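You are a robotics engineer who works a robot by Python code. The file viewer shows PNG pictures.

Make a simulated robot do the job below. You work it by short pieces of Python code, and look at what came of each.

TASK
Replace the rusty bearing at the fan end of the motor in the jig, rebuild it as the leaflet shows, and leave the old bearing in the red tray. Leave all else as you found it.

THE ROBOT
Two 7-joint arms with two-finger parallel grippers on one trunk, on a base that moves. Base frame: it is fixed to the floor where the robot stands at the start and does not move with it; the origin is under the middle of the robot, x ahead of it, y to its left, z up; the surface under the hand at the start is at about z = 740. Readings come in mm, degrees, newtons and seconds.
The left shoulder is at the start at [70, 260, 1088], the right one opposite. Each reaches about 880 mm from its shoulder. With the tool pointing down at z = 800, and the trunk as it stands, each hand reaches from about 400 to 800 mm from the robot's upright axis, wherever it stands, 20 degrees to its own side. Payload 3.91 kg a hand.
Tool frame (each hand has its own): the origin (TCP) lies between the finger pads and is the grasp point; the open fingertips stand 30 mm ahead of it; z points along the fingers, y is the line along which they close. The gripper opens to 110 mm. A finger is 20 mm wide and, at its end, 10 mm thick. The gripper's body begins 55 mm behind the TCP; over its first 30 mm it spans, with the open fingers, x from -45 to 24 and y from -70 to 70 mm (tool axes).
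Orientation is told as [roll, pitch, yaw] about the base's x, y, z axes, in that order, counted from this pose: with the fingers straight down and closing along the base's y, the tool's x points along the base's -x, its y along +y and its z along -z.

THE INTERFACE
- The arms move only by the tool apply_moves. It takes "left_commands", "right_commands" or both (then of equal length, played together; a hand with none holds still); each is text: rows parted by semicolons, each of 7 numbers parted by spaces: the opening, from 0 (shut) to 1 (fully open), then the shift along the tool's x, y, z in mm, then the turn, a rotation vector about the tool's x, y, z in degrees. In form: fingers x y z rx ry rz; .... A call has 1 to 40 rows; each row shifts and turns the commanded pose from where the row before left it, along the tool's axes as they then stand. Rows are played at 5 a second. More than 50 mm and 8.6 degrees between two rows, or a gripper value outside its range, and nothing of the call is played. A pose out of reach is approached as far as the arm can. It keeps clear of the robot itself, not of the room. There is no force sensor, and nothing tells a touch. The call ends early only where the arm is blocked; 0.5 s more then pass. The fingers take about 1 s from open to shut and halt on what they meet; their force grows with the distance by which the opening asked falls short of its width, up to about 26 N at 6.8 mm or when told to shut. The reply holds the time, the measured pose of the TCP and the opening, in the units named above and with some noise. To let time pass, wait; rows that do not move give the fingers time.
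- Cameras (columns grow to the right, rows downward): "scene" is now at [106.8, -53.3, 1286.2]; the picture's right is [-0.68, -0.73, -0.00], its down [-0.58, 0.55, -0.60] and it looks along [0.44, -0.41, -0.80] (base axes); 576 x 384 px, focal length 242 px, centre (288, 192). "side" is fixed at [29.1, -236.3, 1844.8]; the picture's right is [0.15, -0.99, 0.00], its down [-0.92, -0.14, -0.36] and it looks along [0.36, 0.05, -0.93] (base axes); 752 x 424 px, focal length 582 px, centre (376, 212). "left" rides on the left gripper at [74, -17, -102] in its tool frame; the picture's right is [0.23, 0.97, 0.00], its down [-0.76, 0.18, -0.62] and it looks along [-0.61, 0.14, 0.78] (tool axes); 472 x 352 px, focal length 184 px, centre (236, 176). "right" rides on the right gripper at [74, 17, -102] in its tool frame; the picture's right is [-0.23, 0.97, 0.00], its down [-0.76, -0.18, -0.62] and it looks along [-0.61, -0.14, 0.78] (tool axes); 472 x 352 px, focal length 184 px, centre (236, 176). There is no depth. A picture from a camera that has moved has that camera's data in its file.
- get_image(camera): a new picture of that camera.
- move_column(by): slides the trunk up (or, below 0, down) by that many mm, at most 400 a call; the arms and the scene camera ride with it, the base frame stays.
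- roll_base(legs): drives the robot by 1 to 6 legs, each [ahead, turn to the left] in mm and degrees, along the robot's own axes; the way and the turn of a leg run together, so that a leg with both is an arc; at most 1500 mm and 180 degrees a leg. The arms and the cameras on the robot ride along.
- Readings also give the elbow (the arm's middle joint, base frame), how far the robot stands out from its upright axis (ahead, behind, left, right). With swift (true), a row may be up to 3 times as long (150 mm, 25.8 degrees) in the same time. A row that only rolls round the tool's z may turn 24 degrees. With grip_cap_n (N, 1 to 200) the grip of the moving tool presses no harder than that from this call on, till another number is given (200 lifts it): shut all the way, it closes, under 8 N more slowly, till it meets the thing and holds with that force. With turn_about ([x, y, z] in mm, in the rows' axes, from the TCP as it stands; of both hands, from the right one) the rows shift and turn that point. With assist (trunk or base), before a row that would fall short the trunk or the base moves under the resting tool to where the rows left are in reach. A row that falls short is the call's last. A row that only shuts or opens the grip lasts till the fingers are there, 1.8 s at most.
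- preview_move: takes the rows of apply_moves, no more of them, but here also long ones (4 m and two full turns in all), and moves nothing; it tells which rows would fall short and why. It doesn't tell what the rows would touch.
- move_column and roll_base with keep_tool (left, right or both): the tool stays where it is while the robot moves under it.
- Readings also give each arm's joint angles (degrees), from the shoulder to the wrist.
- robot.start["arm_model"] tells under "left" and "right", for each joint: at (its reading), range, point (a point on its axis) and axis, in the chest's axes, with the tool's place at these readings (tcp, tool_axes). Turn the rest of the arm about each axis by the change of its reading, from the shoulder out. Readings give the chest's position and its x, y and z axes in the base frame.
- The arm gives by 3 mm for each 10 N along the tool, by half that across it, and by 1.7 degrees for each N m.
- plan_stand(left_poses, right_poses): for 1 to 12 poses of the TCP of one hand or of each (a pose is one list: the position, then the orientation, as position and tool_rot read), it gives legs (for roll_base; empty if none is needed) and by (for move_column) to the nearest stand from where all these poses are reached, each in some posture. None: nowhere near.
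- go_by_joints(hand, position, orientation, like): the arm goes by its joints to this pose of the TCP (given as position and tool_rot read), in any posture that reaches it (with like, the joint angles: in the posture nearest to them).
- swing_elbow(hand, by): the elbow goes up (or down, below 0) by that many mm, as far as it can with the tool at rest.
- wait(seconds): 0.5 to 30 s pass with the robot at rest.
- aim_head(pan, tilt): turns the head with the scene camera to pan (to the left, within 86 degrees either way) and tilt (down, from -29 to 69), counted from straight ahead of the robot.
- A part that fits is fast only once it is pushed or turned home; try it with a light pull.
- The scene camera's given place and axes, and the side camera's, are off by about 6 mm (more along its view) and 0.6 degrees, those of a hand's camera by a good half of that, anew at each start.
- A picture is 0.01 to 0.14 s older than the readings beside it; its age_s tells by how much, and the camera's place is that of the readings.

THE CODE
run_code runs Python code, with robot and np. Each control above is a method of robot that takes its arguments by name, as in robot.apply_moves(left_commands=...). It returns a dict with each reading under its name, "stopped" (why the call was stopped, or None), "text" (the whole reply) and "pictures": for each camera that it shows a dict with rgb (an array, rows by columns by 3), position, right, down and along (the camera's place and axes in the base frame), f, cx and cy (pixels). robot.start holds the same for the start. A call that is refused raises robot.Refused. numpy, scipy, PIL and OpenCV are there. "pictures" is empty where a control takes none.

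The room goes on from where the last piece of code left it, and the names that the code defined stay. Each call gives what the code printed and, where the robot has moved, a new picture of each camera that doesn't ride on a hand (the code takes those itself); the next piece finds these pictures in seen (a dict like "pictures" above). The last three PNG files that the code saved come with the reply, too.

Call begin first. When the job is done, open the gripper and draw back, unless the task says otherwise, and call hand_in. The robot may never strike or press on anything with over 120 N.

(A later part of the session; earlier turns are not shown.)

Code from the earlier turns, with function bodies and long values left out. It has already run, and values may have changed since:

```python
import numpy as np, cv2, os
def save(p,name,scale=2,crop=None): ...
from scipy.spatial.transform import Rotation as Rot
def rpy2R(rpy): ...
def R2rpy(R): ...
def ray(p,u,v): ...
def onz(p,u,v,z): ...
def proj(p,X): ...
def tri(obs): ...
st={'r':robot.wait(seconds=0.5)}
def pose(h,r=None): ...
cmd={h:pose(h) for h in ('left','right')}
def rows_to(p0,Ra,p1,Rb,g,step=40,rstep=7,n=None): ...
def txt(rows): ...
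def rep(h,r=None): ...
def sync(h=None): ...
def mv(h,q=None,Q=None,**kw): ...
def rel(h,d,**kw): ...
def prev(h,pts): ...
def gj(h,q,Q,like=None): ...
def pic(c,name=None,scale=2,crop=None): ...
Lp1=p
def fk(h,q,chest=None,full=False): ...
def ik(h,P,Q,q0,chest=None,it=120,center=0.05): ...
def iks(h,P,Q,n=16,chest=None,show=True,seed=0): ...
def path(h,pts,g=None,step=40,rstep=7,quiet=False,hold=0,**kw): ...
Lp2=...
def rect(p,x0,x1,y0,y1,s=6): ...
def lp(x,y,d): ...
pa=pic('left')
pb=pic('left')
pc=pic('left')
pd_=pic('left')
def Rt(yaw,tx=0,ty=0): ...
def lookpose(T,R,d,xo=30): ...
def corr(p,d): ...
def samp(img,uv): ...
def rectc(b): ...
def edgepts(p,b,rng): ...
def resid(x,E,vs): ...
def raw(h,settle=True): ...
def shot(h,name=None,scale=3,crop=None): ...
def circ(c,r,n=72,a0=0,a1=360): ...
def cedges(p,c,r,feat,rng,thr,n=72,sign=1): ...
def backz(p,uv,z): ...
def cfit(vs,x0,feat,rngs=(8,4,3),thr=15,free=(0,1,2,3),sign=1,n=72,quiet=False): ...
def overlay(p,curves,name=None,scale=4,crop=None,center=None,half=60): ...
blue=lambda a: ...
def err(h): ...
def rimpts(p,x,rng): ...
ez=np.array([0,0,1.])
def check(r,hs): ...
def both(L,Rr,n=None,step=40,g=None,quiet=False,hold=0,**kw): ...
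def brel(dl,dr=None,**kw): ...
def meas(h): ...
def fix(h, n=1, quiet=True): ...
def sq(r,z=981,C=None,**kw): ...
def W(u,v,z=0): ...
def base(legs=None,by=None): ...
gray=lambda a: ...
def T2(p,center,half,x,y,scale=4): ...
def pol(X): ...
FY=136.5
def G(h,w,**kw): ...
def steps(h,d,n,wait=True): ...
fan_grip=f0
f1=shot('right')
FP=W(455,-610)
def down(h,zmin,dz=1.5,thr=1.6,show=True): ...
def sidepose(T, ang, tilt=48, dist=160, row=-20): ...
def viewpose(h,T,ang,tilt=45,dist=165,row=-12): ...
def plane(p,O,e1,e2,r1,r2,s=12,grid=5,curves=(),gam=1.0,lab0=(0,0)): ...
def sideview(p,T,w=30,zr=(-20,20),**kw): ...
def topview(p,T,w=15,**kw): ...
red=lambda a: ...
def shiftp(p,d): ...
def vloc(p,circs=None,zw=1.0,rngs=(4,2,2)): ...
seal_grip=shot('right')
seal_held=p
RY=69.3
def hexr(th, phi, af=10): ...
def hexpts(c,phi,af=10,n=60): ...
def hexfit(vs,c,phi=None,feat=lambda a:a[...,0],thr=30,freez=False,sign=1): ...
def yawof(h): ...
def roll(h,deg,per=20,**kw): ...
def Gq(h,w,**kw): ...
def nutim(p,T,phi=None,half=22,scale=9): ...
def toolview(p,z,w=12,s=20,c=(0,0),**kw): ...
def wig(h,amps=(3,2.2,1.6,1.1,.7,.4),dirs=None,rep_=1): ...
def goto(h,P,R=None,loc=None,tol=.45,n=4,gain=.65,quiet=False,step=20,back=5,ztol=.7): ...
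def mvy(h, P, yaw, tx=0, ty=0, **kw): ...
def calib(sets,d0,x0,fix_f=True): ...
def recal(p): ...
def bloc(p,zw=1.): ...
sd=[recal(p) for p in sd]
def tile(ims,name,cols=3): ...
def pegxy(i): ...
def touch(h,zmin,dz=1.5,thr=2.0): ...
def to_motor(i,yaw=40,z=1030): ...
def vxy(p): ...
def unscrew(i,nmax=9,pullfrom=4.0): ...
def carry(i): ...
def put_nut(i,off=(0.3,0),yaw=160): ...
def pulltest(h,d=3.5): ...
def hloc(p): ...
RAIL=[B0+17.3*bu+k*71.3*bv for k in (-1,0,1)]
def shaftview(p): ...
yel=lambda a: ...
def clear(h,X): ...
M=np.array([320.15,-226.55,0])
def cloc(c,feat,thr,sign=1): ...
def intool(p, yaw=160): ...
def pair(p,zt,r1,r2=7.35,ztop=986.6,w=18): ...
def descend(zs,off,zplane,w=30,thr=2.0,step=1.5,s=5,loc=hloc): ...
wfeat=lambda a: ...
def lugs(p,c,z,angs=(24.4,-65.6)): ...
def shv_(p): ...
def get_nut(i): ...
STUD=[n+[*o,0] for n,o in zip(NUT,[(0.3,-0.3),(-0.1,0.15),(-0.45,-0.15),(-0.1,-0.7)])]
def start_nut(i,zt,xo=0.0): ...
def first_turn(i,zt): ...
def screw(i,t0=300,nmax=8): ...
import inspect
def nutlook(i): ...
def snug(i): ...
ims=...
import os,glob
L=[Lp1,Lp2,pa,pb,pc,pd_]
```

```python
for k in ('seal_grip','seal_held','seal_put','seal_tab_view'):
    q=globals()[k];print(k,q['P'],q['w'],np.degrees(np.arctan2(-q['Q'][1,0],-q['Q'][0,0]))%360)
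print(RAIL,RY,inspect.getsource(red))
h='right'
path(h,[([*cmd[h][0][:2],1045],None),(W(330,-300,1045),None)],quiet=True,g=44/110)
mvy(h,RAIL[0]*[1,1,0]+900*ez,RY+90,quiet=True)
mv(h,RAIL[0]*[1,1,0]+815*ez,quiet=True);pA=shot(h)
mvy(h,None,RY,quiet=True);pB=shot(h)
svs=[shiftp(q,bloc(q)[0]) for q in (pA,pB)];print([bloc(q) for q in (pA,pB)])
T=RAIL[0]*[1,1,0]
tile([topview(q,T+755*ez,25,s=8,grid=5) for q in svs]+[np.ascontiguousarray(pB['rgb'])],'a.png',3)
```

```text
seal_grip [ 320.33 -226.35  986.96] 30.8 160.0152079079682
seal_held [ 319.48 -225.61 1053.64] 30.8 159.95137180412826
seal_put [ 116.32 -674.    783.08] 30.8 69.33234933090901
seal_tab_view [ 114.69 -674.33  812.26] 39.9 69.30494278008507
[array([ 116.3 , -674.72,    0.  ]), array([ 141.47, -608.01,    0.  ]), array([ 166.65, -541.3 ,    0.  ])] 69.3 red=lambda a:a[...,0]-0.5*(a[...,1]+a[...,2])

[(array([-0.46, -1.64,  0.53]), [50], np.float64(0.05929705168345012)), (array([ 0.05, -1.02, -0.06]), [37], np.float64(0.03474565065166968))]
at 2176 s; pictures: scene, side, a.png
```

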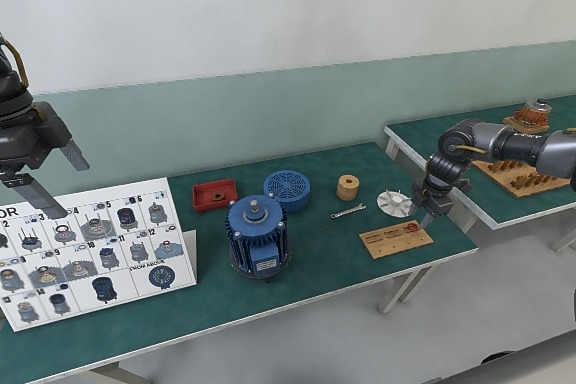

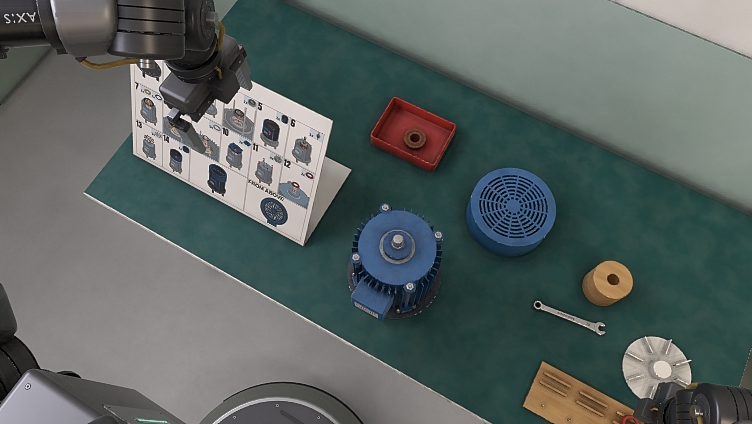

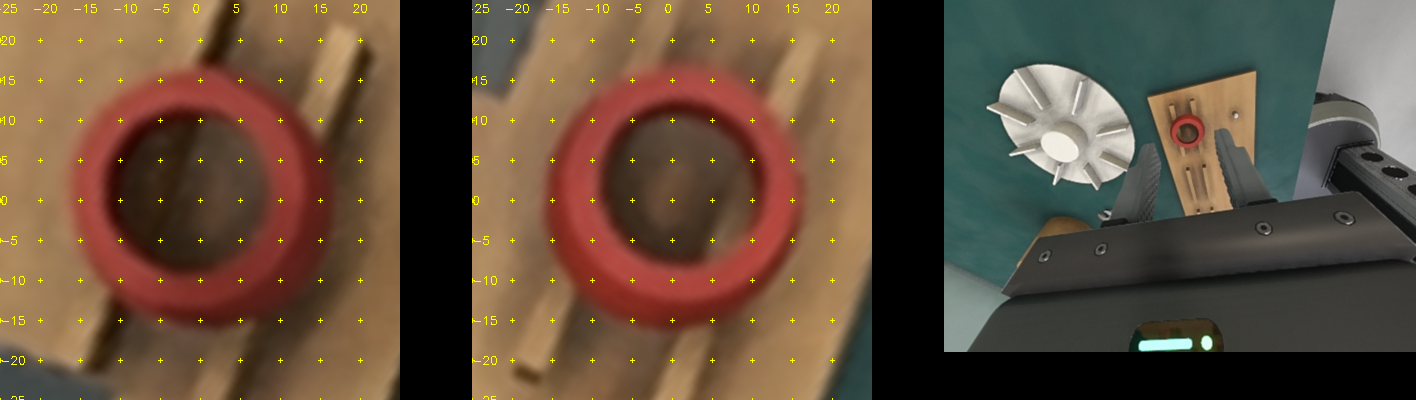

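```python
x=cfit(svs,[*T[:2],758,10.3],red,rngs=(3,2,2),thr=12,sign=-1)
ct=x.copy();print(x-[*T[:2],0,0])
sloc=cloc(ct,red,12,-1)
p=goto(h,[*ct[:2],792],Rt(RY),loc=sloc,tol=.5,back=4);print(sloc(p))
mv(h,[*ct[:2],782.9],quiet=True,step=3);p=shot(h);print(p['P'],sloc(p));ims=[toolview(p,25,w=25,s=8,grid=5)]
G(h,0,grip_cap_n=18);p=shot(h);print(p['P'],sloc(p));ims.append(toolview(p,25,w=25,s=8,grid=5));zs=p['P'][2]-758
rel(h,[0,0,12],quiet=True,step=3);rel(h,[0,0,50],quiet=True);p=shot(h);ims.append(toolview(p,25,w=25,s=8,grid=5));print(p['w'],zs)
xs=cfit([intool(p)],[0,0,-zs,ct[3]],red,rngs=(3,2,2),thr=12,sign=-1,free=(0,1,3))
tile(ims,'a.png',3)
```

```text
fit [ 116.58 -674.6   758.92    9.88] n [72, 72] med res 0.08010018351271153
[  0.28   0.11 758.92   9.88]
right at [ 116.58 -674.6   792.  ] err [-0.71 -0.6   0.99] [-0.17 -0.07  0.08] it 4
(array([ 0.,  0., -0.]), [120], np.float64(0.059008224482496985))
[ 116.61 -673.77  785.06] (array([-0.76, -0.3 , -2.01]), [120], np.float64(0.05047628781163027))
right grip 0 -> 31.0 err [ 0.32  1.4   2.   -0.13 -0.06  0.1 ]
[ 116.81 -673.39  784.56] (array([-1.41, -2.76, -0.  ]), [120], np.float64(0.16025235224153356))
31.0 26.563732394413364
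fit [ -1.71   1.56 -26.56  10.42] n [61] med res 0.22066704117756153
at 2189 s; pictures: scene, side, a.png
```

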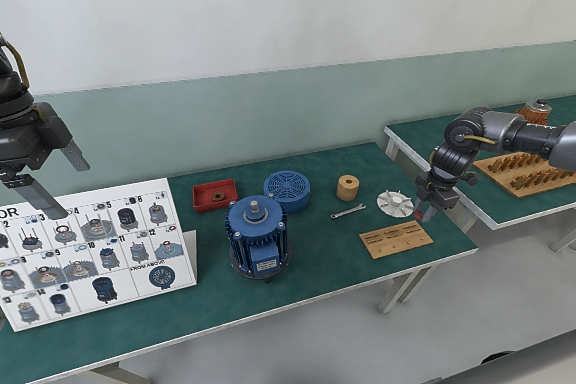

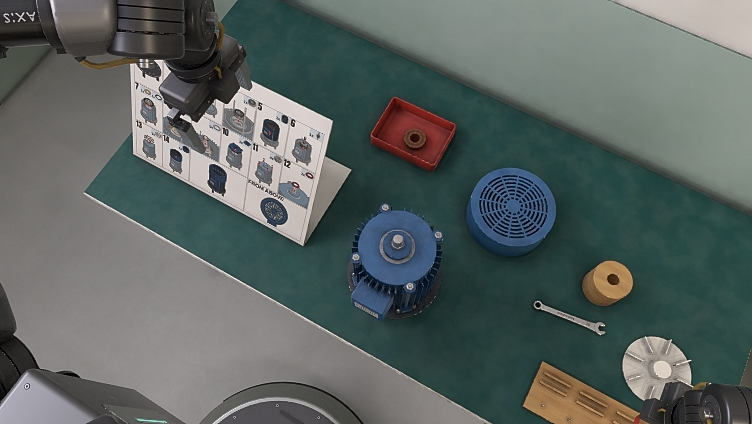

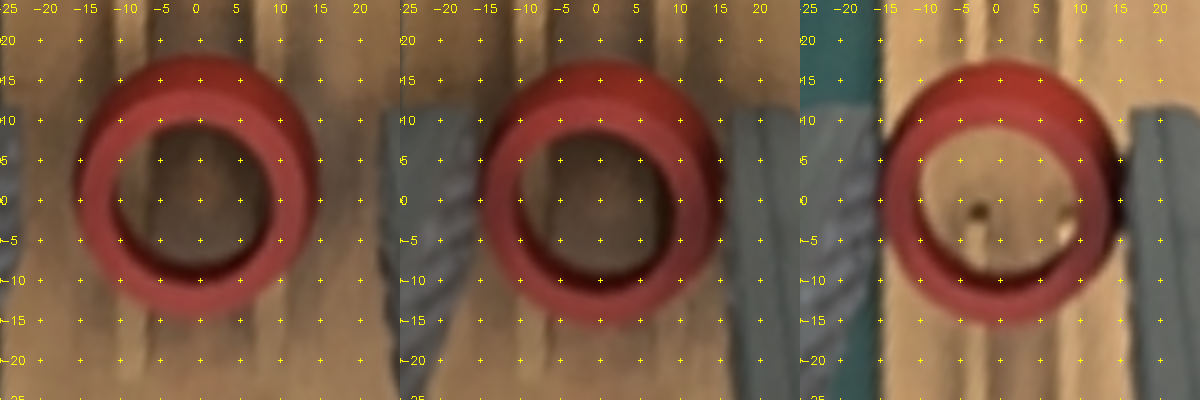

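```python
path(h,[([*cmd[h][0][:2],900],None),(W(330,-300,1045),None)],quiet=True)
mvy(h,M+1045*ez,160,quiet=True);p=shot(h);seal_now=p
tile([toolview(q,25,w=22,s=11,grid=5) for q in (seal_grip,seal_held,p)],'a.png',3)
print(p['P'],p['w'],vxy(p))
```

```text
[ 320.55 -225.54 1046.97] 31.0 (array([-0.77,  0.5 ,  0.02]), [79, 98], np.float64(0.1096683770407747))
at 2195 s; pictures: scene, side, a.png
```

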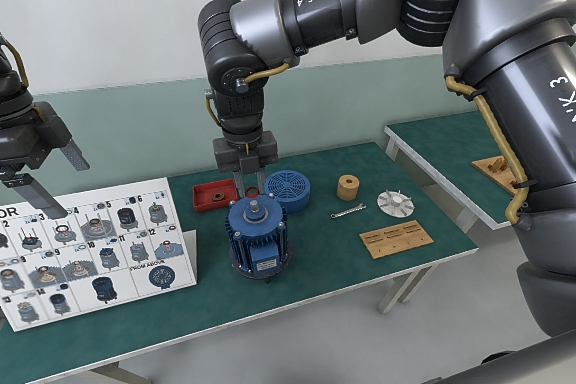

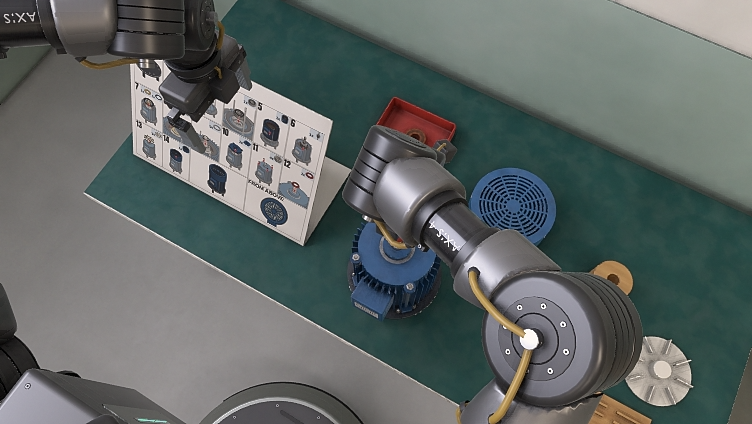

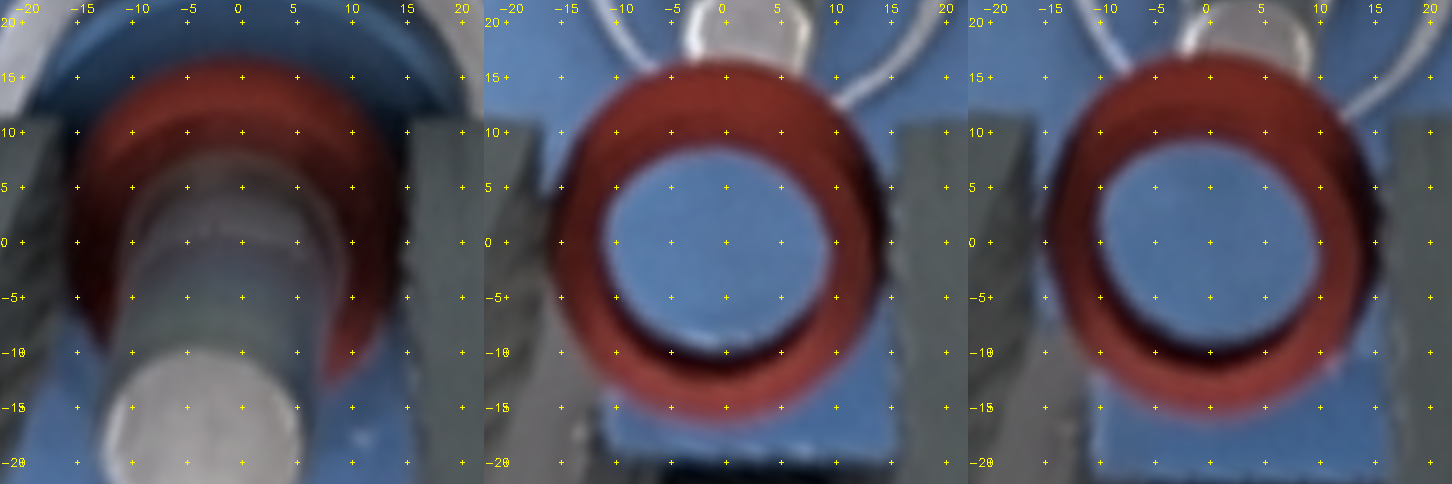

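```python
off=Rt(160)@np.array([-.4,0,0])
p=goto(h,M-off+1021*ez,Rt(160),loc=vxy,tol=.5,back=4)
p=descend([1016,1011,1004,999],off,25,w=22,s=6,loc=vxy,thr=2.8,step=2)
```

```text
right at [ 320.53 -226.69 1021.  ] err [-0.23  0.06  0.5 ] [ 0.08 -0.02 -0.  ] it 3
1016 [  -0.21    0.44 1017.05] dz 1.4 31.0
1011 [  -0.33    1.24 1012.51] dz 1.6 31.0
1004 [  -0.17    0.35 1004.2 ] dz 0.2 31.0
999 [   0.46    0.31 1000.12] dz 2.1 31.0
at 2206 s; pictures: scene, side, a.png
```

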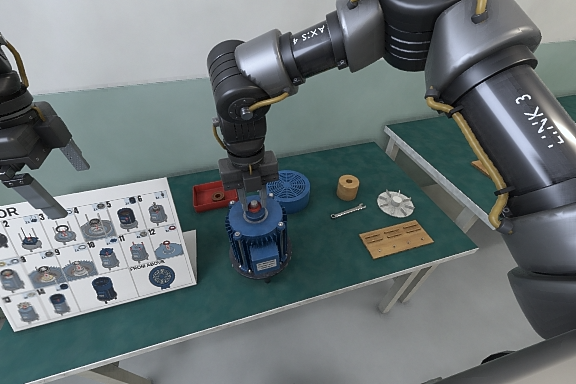

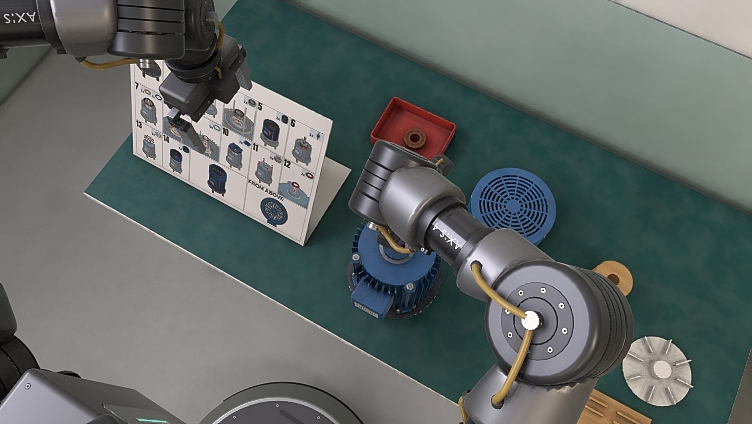

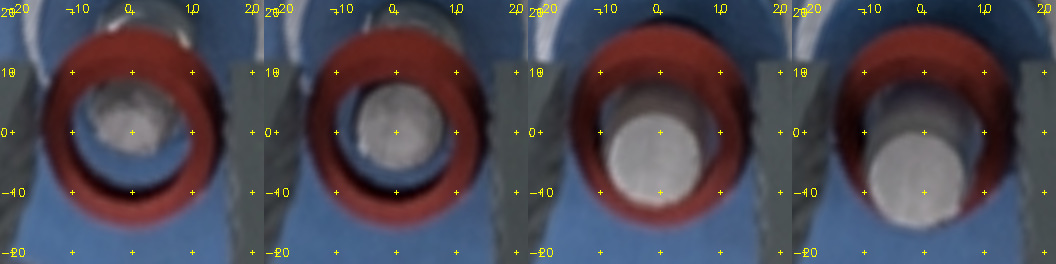

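```python
p=descend([996,994,992,990,988,986.5,985],off,25,w=22,s=6,loc=vxy,thr=3.2,step=1)
```

```text
996 [  0.03   0.04 996.02] dz -0.1 31.0
994 [  0.37   0.13 994.13] dz 0.1 31.0
992 [ -0.4    0.44 992.49] dz 0.3 31.0
990 [  0.02   0.55 990.1 ] dz 0.4 31.0
988 [ -0.25  -0.13 988.32] dz 0.3 31.0
986.5 [ -0.17  -0.02 988.05] dz 1.5 31.0
985 [ -0.14   0.11 988.21] dz 3.2 31.0
lagging
at 2215 s; pictures: scene, side, a.png
```

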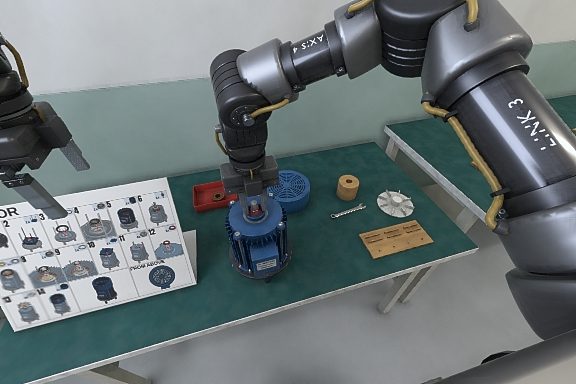

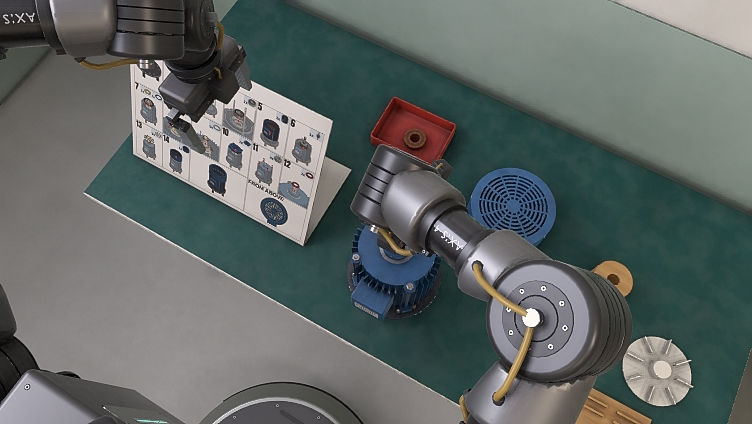

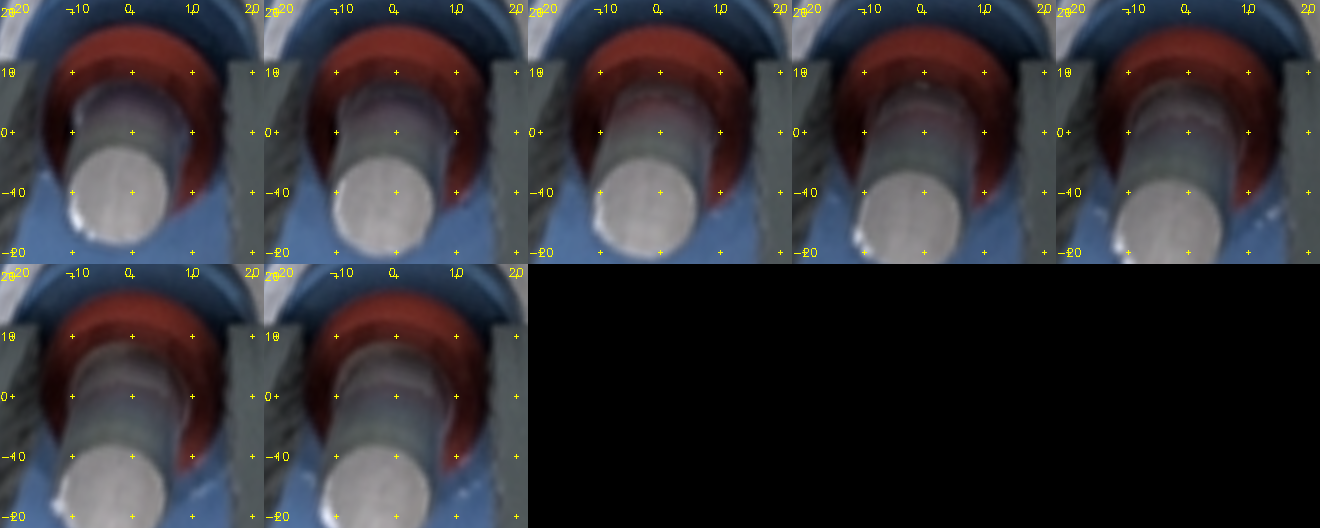

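```python
mv(h,[*cmd[h][0][:2],984],quiet=True,step=1);p=shot(h);print(p['P']+vxy(p)[0]-M);pr=p
mv(h,[*cmd[h][0][:2],987.8],quiet=True,step=1.5)
G(h,44,grip_cap_n=200);rel(h,[0,0,45],quiet=True)
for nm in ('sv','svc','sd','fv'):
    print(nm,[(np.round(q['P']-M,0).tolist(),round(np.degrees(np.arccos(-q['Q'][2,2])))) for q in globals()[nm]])
tile([toolview(q,25,w=22,s=11,grid=5) for q in (seal_grip,pr)],'a.png',3)
```

```text
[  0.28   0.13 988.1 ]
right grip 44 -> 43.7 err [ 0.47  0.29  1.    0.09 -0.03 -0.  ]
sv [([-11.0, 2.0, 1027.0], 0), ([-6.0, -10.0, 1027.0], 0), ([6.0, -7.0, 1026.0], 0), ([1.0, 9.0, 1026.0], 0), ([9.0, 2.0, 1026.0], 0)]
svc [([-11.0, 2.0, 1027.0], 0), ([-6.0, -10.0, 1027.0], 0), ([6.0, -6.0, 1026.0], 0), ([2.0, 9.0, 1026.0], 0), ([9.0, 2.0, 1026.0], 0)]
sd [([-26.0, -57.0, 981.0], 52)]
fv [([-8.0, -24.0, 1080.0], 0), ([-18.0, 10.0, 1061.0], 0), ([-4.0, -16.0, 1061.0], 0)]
at 2219 s; pictures: scene, side, a.png
```

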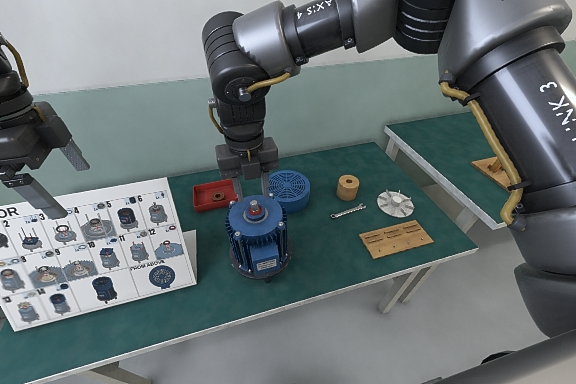

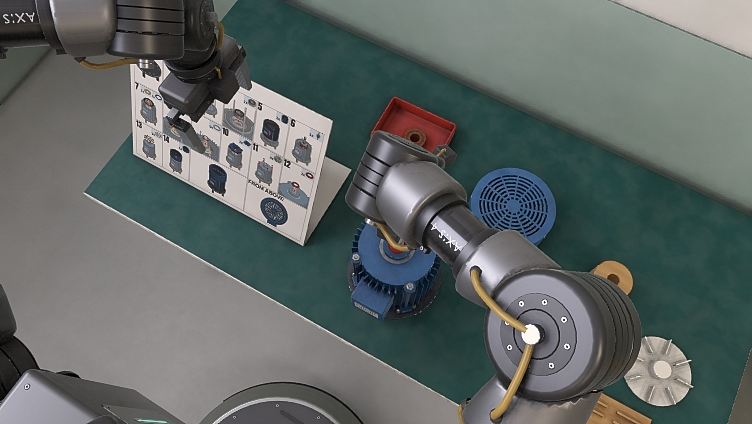

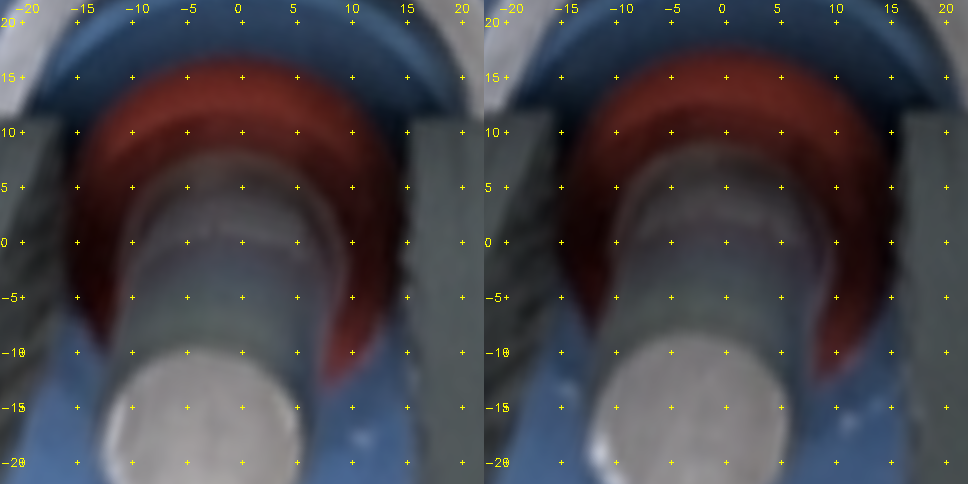

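```python
q=sd[0];print(q['w'],q['Q'],np.degrees(Rot.from_matrix(q['Q']@Rt(160).T).as_rotvec()))
Qs=Rot.from_matrix(q['Q']).as_matrix();Pb=q['P']-Qs[:,2]*40+30*ez
try: print(prev(h,Pb,Qs))
except Exception as e: print(e)
for sx in (-10,10):
  for sy in (-1,1): print((q['P']+Qs@[sx,sy*(q['w']/2+5),30]-M).round(0))
```

```text
109.8 [[-0.21 -0.94  0.27]
 [-0.58  0.34  0.74]
 [-0.79 -0.   -0.62]] [ 52.09  24.18 -83.28]
prev() takes 2 positional arguments but 3 were given
[ 41. -49. 970.]
[-72.  -8. 970.]
[ 36. -61. 954.]
[-76. -20. 954.]
at 2219 s; pictures: none, as the robot has not moved
```

```python
path(h,[(M+1050*ez,None)],quiet=True,g=1)
mv(h,q['P']+70*ez,Qs,quiet=True);mv(h,q['P']+12*ez,quiet=True);p=shot(h)
print(vxy(p),vxy(q))
tile([sideview(shiftp(v,vxy(v)[0]),M+962*ez,w=30,zr=(-25,30),s=9,grid=5) for v in (q,p)],'a.png',2)
mv(h,q['P']+80*ez,quiet=True);mv(h,M+1060*ez,Rt(160),quiet=True)
```

```text
(array([-2.27, -0.7 , -0.67]), [71, 49], np.float64(0.35882620814386357)) (array([-0.98, -1.01, -1.8 ]), [84, 49], np.float64(0.6545098261000106))
at 2229 s; pictures: scene, side, a.png
```

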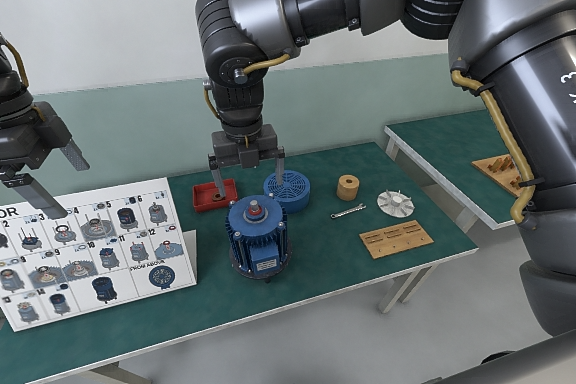

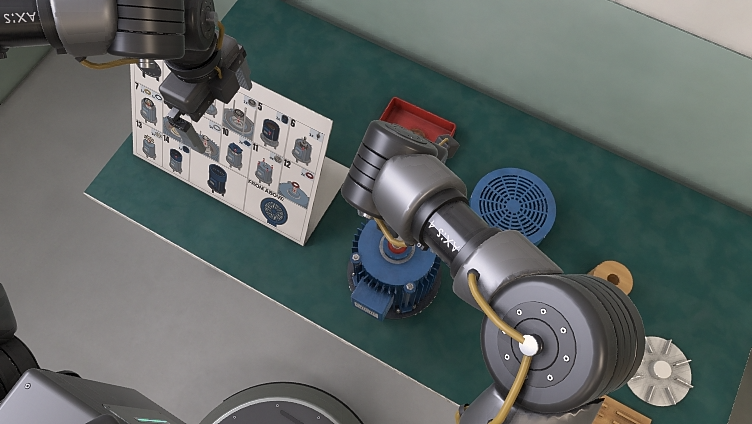

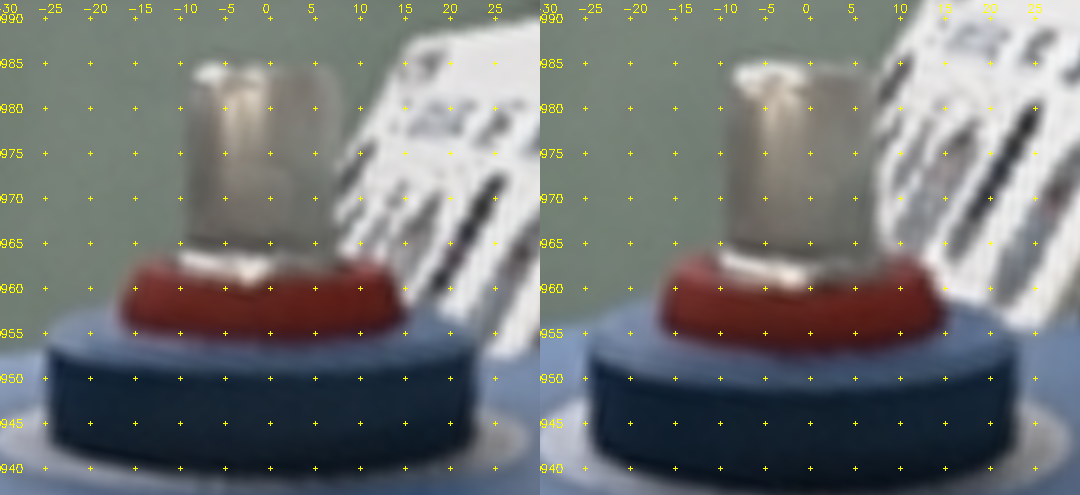

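```python
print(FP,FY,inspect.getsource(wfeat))
for k in ('fan_grip','fan_put','fan_tab_view','f0','f1'):
    q=globals()[k]
    try: print(k,q['P'],q['w'],np.degrees(np.arctan2(-q['Q'][1,0],-q['Q'][0,0]))%360)
    except Exception as e: print(k,q)
T=np.array([*FP[:2],0])
path(h,[(W(380,-300,1045),None)],quiet=True,g=44/110)
mvy(h,T+900*ez,FY+90,quiet=True)
mv(h,T+840*ez,quiet=True);pA=shot(h)
mvy(h,None,FY,quiet=True);pB=shot(h)
tile([topview(q,T+742*ez,70,s=3,grid=20) for q in (pA,pB)]+[topview(q,T+765*ez,25,s=8.4,grid=5) for q in (pA,pB)],'a.png',4)
```

```text
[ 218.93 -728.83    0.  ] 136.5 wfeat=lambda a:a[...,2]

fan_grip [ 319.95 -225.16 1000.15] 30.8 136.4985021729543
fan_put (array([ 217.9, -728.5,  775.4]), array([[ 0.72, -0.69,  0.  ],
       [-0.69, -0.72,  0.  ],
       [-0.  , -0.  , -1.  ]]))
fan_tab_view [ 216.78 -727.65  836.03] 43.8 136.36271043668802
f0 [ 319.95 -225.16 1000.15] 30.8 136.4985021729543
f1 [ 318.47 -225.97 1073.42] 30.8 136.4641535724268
at 2240 s; pictures: scene, side, a.png
```

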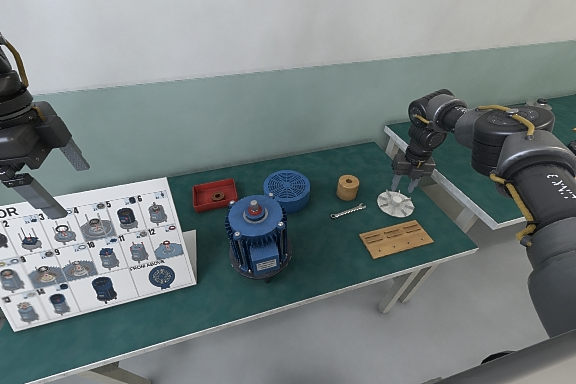

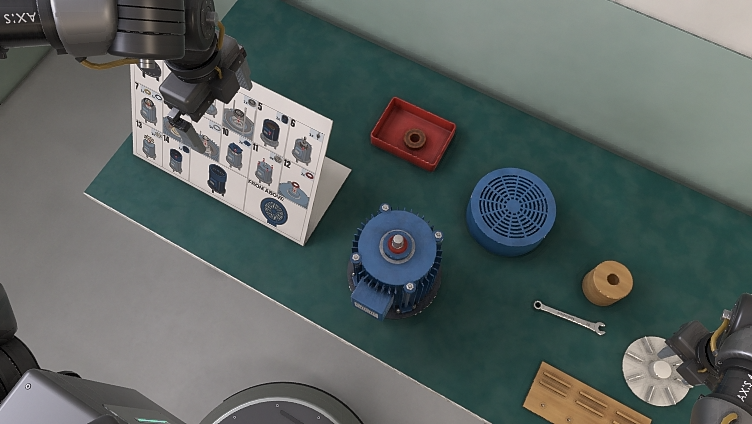

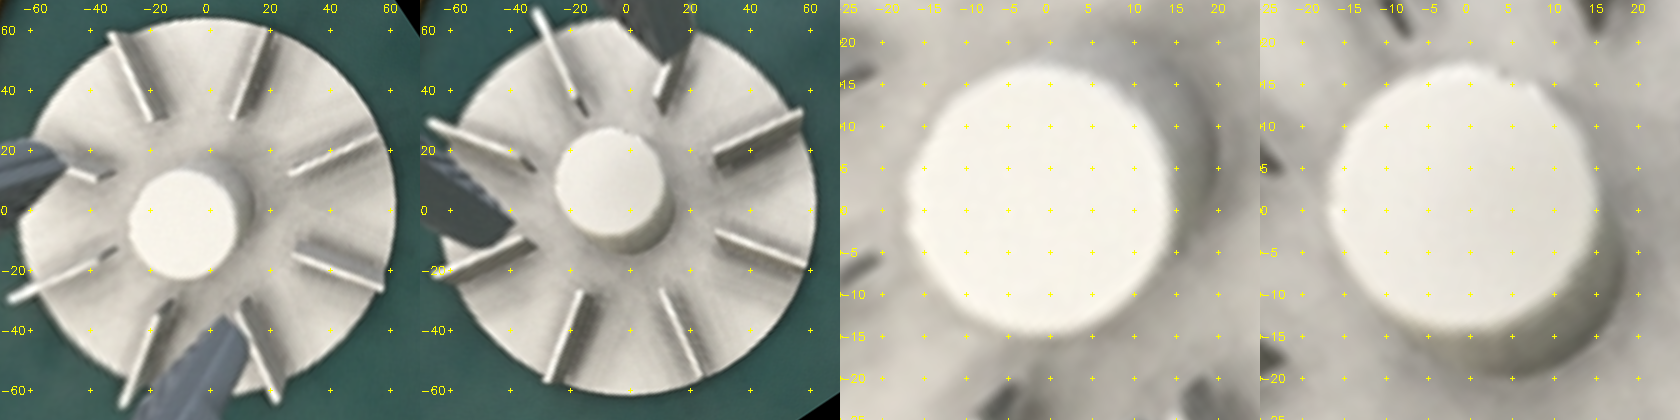

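```python
xd=cfit([pA,pB],[*T[:2],742,63.4],wfeat,rngs=(5,3,2),thr=25,free=(0,1,3));xh=cfit([pA,pB],[*T[:2],765,15.8],wfeat,rngs=(3,2,2),thr=8,free=(0,1,2,3))
cf=np.array([*(xd[:2]+xh[:2])/2,742,xd[3]])
floc=cloc(cf,wfeat,25)
p=goto(h,[*cf[:2],803],Rt(FY),loc=floc,tol=.5,back=4)
mv(h,[*cf[:2],775.6],quiet=True,step=5);p=shot(h);print(p['P'],floc(p));ims=[toolview(p,11,w=40,s=5,grid=10)]
G(h,0);p=shot(h);print(p['P'],floc(p));ims.append(toolview(p,11,w=40,s=5,grid=10))
rel(h,[0,0,12],quiet=True,step=3);rel(h,[0,0,60],quiet=True);p=shot(h);ims.append(toolview(p,11,w=40,s=5,grid=10));print(p['w'])
ims.append(toolview(f1,11,w=40,s=5,grid=10))
for v in (p,f1):
    cfit([intool(v)],[0,0,-34,63.4],wfeat,rngs=(4,3,2),thr=25,free=(0,1,2))
tile(ims,'a.png',4)
```

```text
fit [ 218.02 -727.81  742.     62.82] n [58, 58] med res 0.10414249061262737
fit [ 218.08 -727.54  765.34   15.76] n [72, 72] med res 0.12463302610246707
right at [ 218.05 -727.67  803.  ] err [-0.26  0.21 -0.28] [-0.03 -0.17  0.21] it 1
[ 217.6  -729.22  774.81] (array([-0.43,  1.51, -0.63]), [87], np.float64(0.050383905062336254))
right grip 0 -> 30.2 err [-0.25 -2.03 -0.6   0.   -0.14  0.1 ]
[ 217.64 -729.64  774.7 ] (array([-0.01,  2.13, -0.63]), [89], np.float64(0.05804467070629826))
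30.2
fit [ -0.23   0.33 -33.28  63.4 ] n [54] med res 0.07642882581600219
fit [ -0.33   0.79 -34.    63.4 ] n [41] med res 0.15385789256536953
at 2249 s; pictures: scene, side, a.png
```

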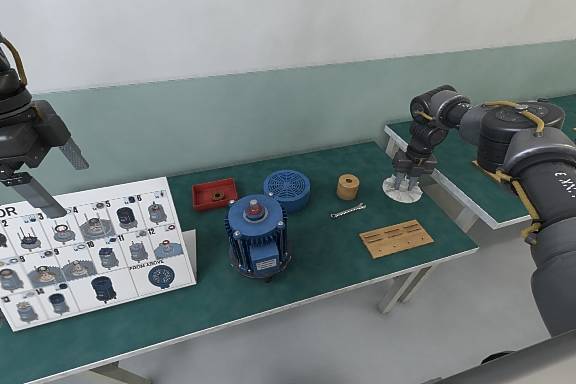

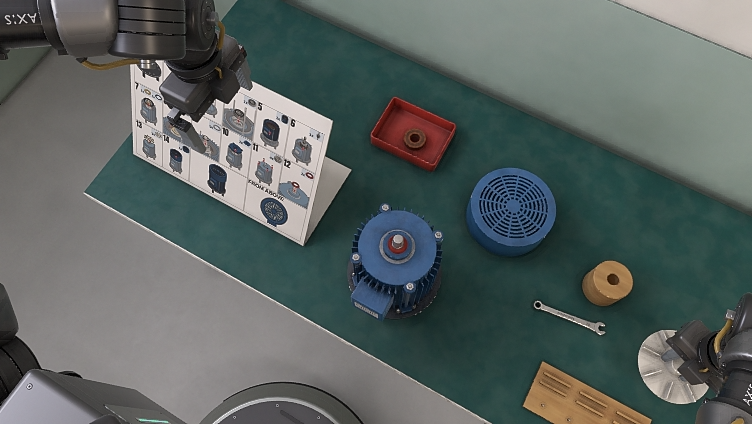

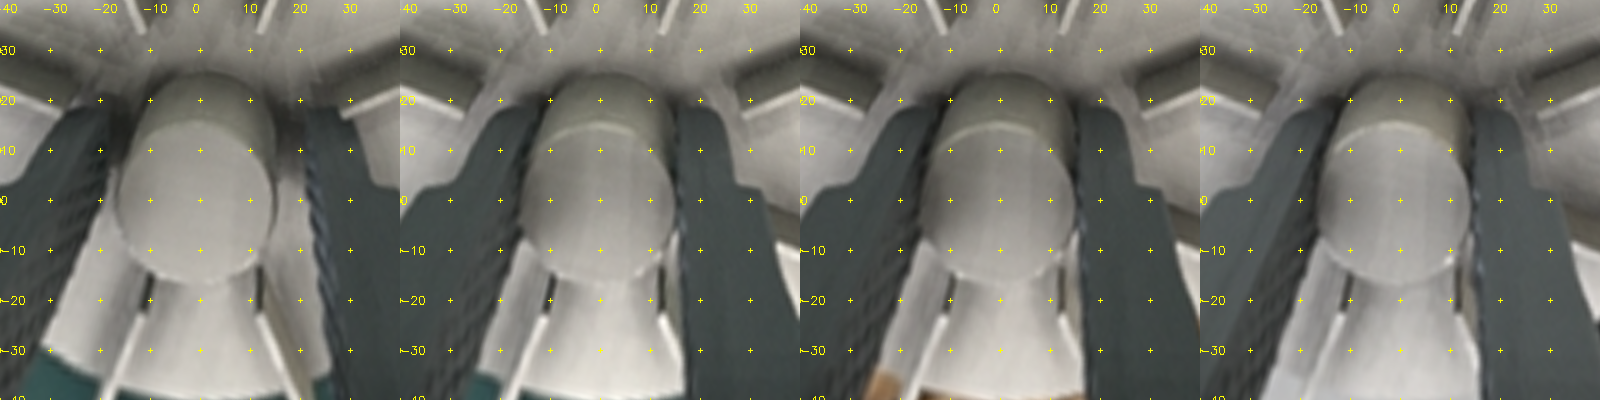

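```python
print(pr['P'],vxy(pr)[0],seal_grip['P'],fan_grip['P'])
path(h,[([*cmd[h][0][:2],930],None),(W(400,-380,1065),None),(M+1065*ez,None)],quiet=True)
p=shot(h);print(p['P']-M,vxy(p))
offF=np.array([-.23,.33,0]);offF=Rot.from_rotvec([0,0,FY-160],degrees=True).apply(offF)
p2=goto(h,M-offF+1027*ez,Rt(FY),tol=.6,back=4);print(vxy(p2))
tile([np.ascontiguousarray(v['rgb']) for v in (p,p2)],'a.png',2)
```

```text
[ 320.54 -226.52  988.14] [-0.11  0.1  -0.04] [ 320.33 -226.35  986.96] [ 319.95 -225.16 1000.15]
[  -0.3    -2.13 1065.05] (array([ 0.54,  0.99, -0.  ]), [28, 4], np.float64(0.2844987868266031))
right at [ 320.23 -226.94 1027.  ] err [ 0.85  0.11 -0.46] [0.17 0.07 0.17] it 4
(array([ 0.08,  0.58, -0.  ]), [25, 3], np.float64(0.22219899153023448))
at 2260 s; pictures: scene, side, a.png
```

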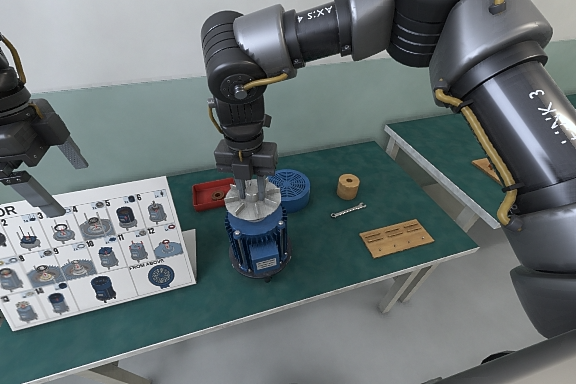

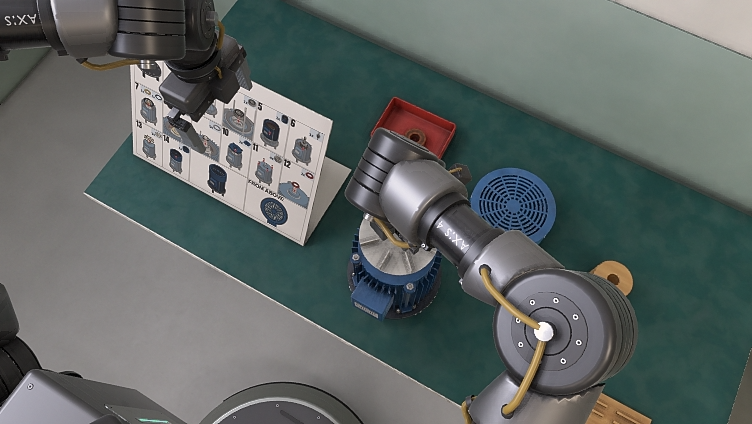

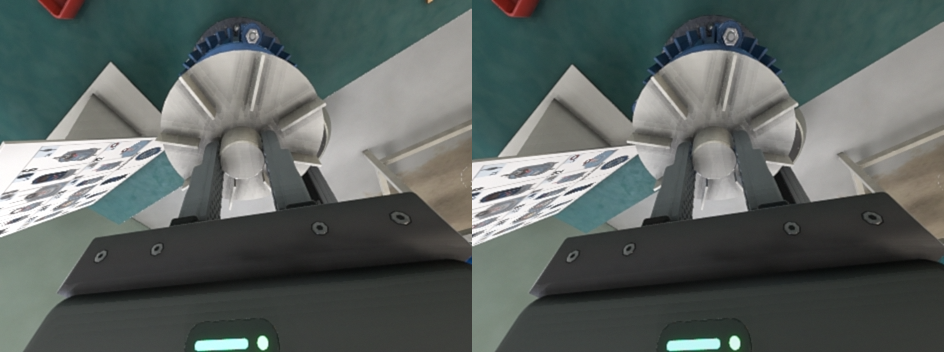

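```python
noloc=lambda p:(np.zeros(3),[99],0)
p=descend([1023,1021,1019,1017,1014,1011,1008,1005],offF,11,w=40,s=3,loc=noloc,thr=2.6,step=1.2)
```

```text
1023 [   0.84    1.19 1022.31] dz -0.7 30.2
1021 [   0.14    0.2  1020.15] dz -0.8 30.2
1019 [   0.47   -0.24 1018.85] dz -0.1 30.2
1017 [  -0.69   -0.14 1016.21] dz -0.8 30.2
1014 [  -0.09    0.04 1013.44] dz -0.6 30.2
1011 [   0.53   -0.06 1010.42] dz -0.6 30.2
1008 [  -1.03    0.68 1007.6 ] dz -0.4 30.2
1005 [   0.12    0.05 1004.4 ] dz -0.6 30.2
at 2271 s; pictures: scene, side, a.png
```

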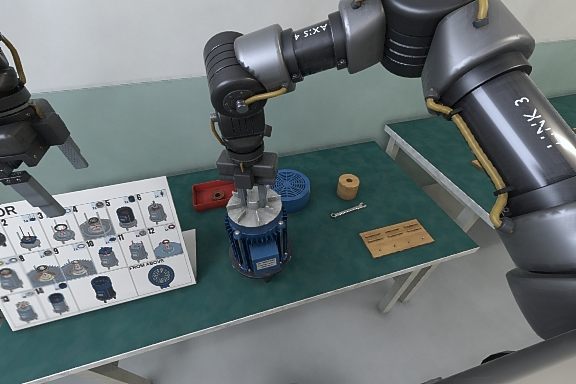

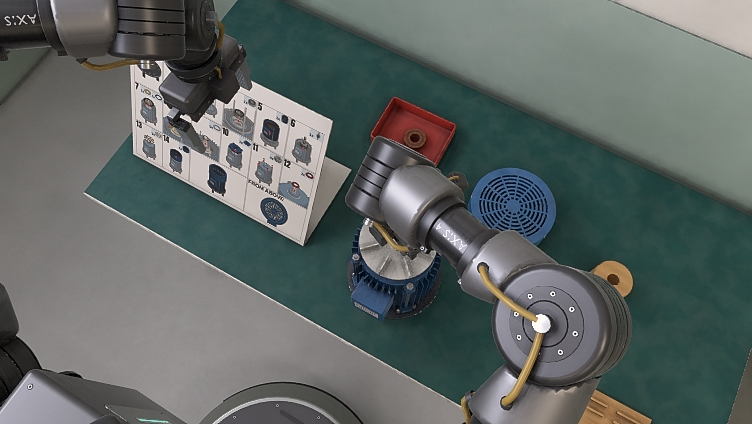

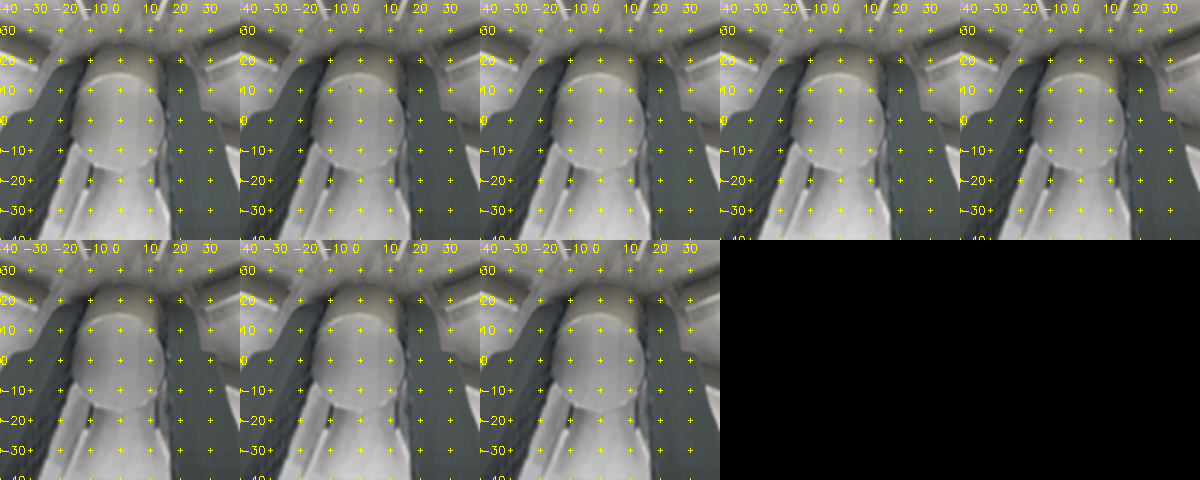

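```python
for z in (1003,1001.5,1000,998.5,997,995.5,994,992.5,991):
    mv(h,[*cmd[h][0][:2],z],quiet=True,step=1);p=shot(h)
    x=cfit([intool(p)],[0,0,-33.3,63.4],wfeat,rngs=(3,2),thr=25,free=(0,1,2),quiet=True)
    print(z,(p['P']-M).round(1),'lag %.1f'%(p['P'][2]-z),'disc in tool %.1f'%x[2],'disc z %.1f'%(p['P'][2]+x[2]),p['w'])
    if p['P'][2]-z>8: break
```

```text
1003 [  -0.3    0.1 1002.2] lag -0.8 disc in tool -33.2 disc z 969.0 30.2
1001.5 [  -0.3    0.1 1001.3] lag -0.2 disc in tool -33.2 disc z 968.1 30.2
1000 [  0.9  -0.5 999.4] lag -0.6 disc in tool -33.2 disc z 966.2 30.2
998.5 [  0.8  -0.8 999.3] lag 0.8 disc in tool -33.2 disc z 966.1 30.2
997 [  0.4  -0.7 999.8] lag 2.8 disc in tool -33.2 disc z 966.6 30.2
995.5 [ -0.    0.5 999.7] lag 4.2 disc in tool -33.3 disc z 966.4 30.2
994 [  0.4   1.4 999.2] lag 5.2 disc in tool -33.2 disc z 965.9 30.2
992.5 [  0.3   1.2 999.2] lag 6.7 disc in tool -33.3 disc z 965.9 30.2
991 [  0.4   0.7 999. ] lag 8.0 disc in tool -33.3 disc z 965.7 30.2
at 2281 s; pictures: scene, side
```

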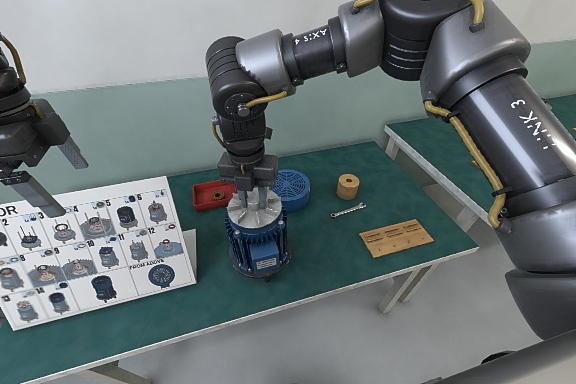

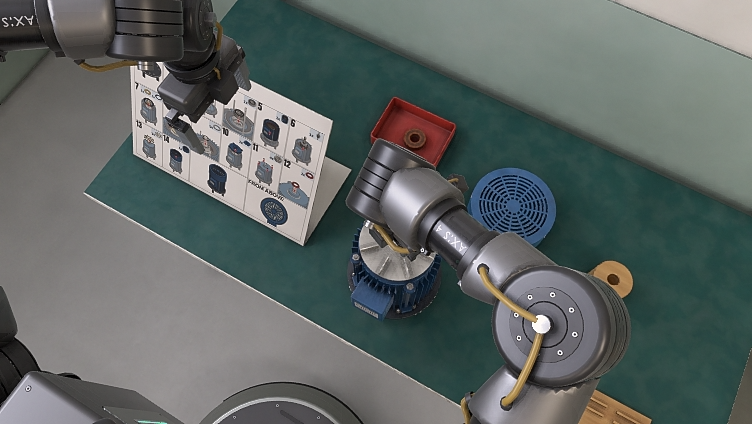

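```python
for z in (995,999.3,1000.5,1001.5,1002.3,1000.5,997,993,997,999.3):
    mv(h,[*cmd[h][0][:2],z],quiet=True,step=1.5);p=shot(h)
    x=cfit([intool(p)],[0,0,-33.3,63.4],wfeat,rngs=(3,2),thr=25,free=(0,1,2),quiet=True)
    print(z,(p['P']-M).round(1),'lag %.1f'%(p['P'][2]-z),'disc in tool %.1f'%x[2],'disc z %.1f'%(p['P'][2]+x[2]),p['w'])
```

```text
995 [  0.4   0.7 999.1] lag 4.1 disc in tool -33.2 disc z 965.9 30.2
999.3 [  0.5   0.5 999.4] lag 0.1 disc in tool -33.3 disc z 966.1 30.2
1000.5 [  0.4   0.5 999.4] lag -1.1 disc in tool -33.3 disc z 966.1 30.2
1001.5 [  0.5   0.5 999.4] lag -2.1 disc in tool -33.3 disc z 966.1 30.2
1002.3 [  0.5   0.4 999.4] lag -2.9 disc in tool -33.3 disc z 966.1 30.2
1000.5 [  0.3   0.5 999.4] lag -1.1 disc in tool -33.2 disc z 966.1 30.2
997 [  0.4   0.4 999.4] lag 2.4 disc in tool -33.3 disc z 966.1 30.2
993 [  0.3   0.6 999.5] lag 6.5 disc in tool -33.2 disc z 966.3 30.2
997 [  0.5   0.7 999.5] lag 2.5 disc in tool -33.3 disc z 966.2 30.2
999.3 [  0.5   0.8 999.5] lag 0.2 disc in tool -33.3 disc z 966.2 30.2
at 2292 s; pictures: scene, side
```

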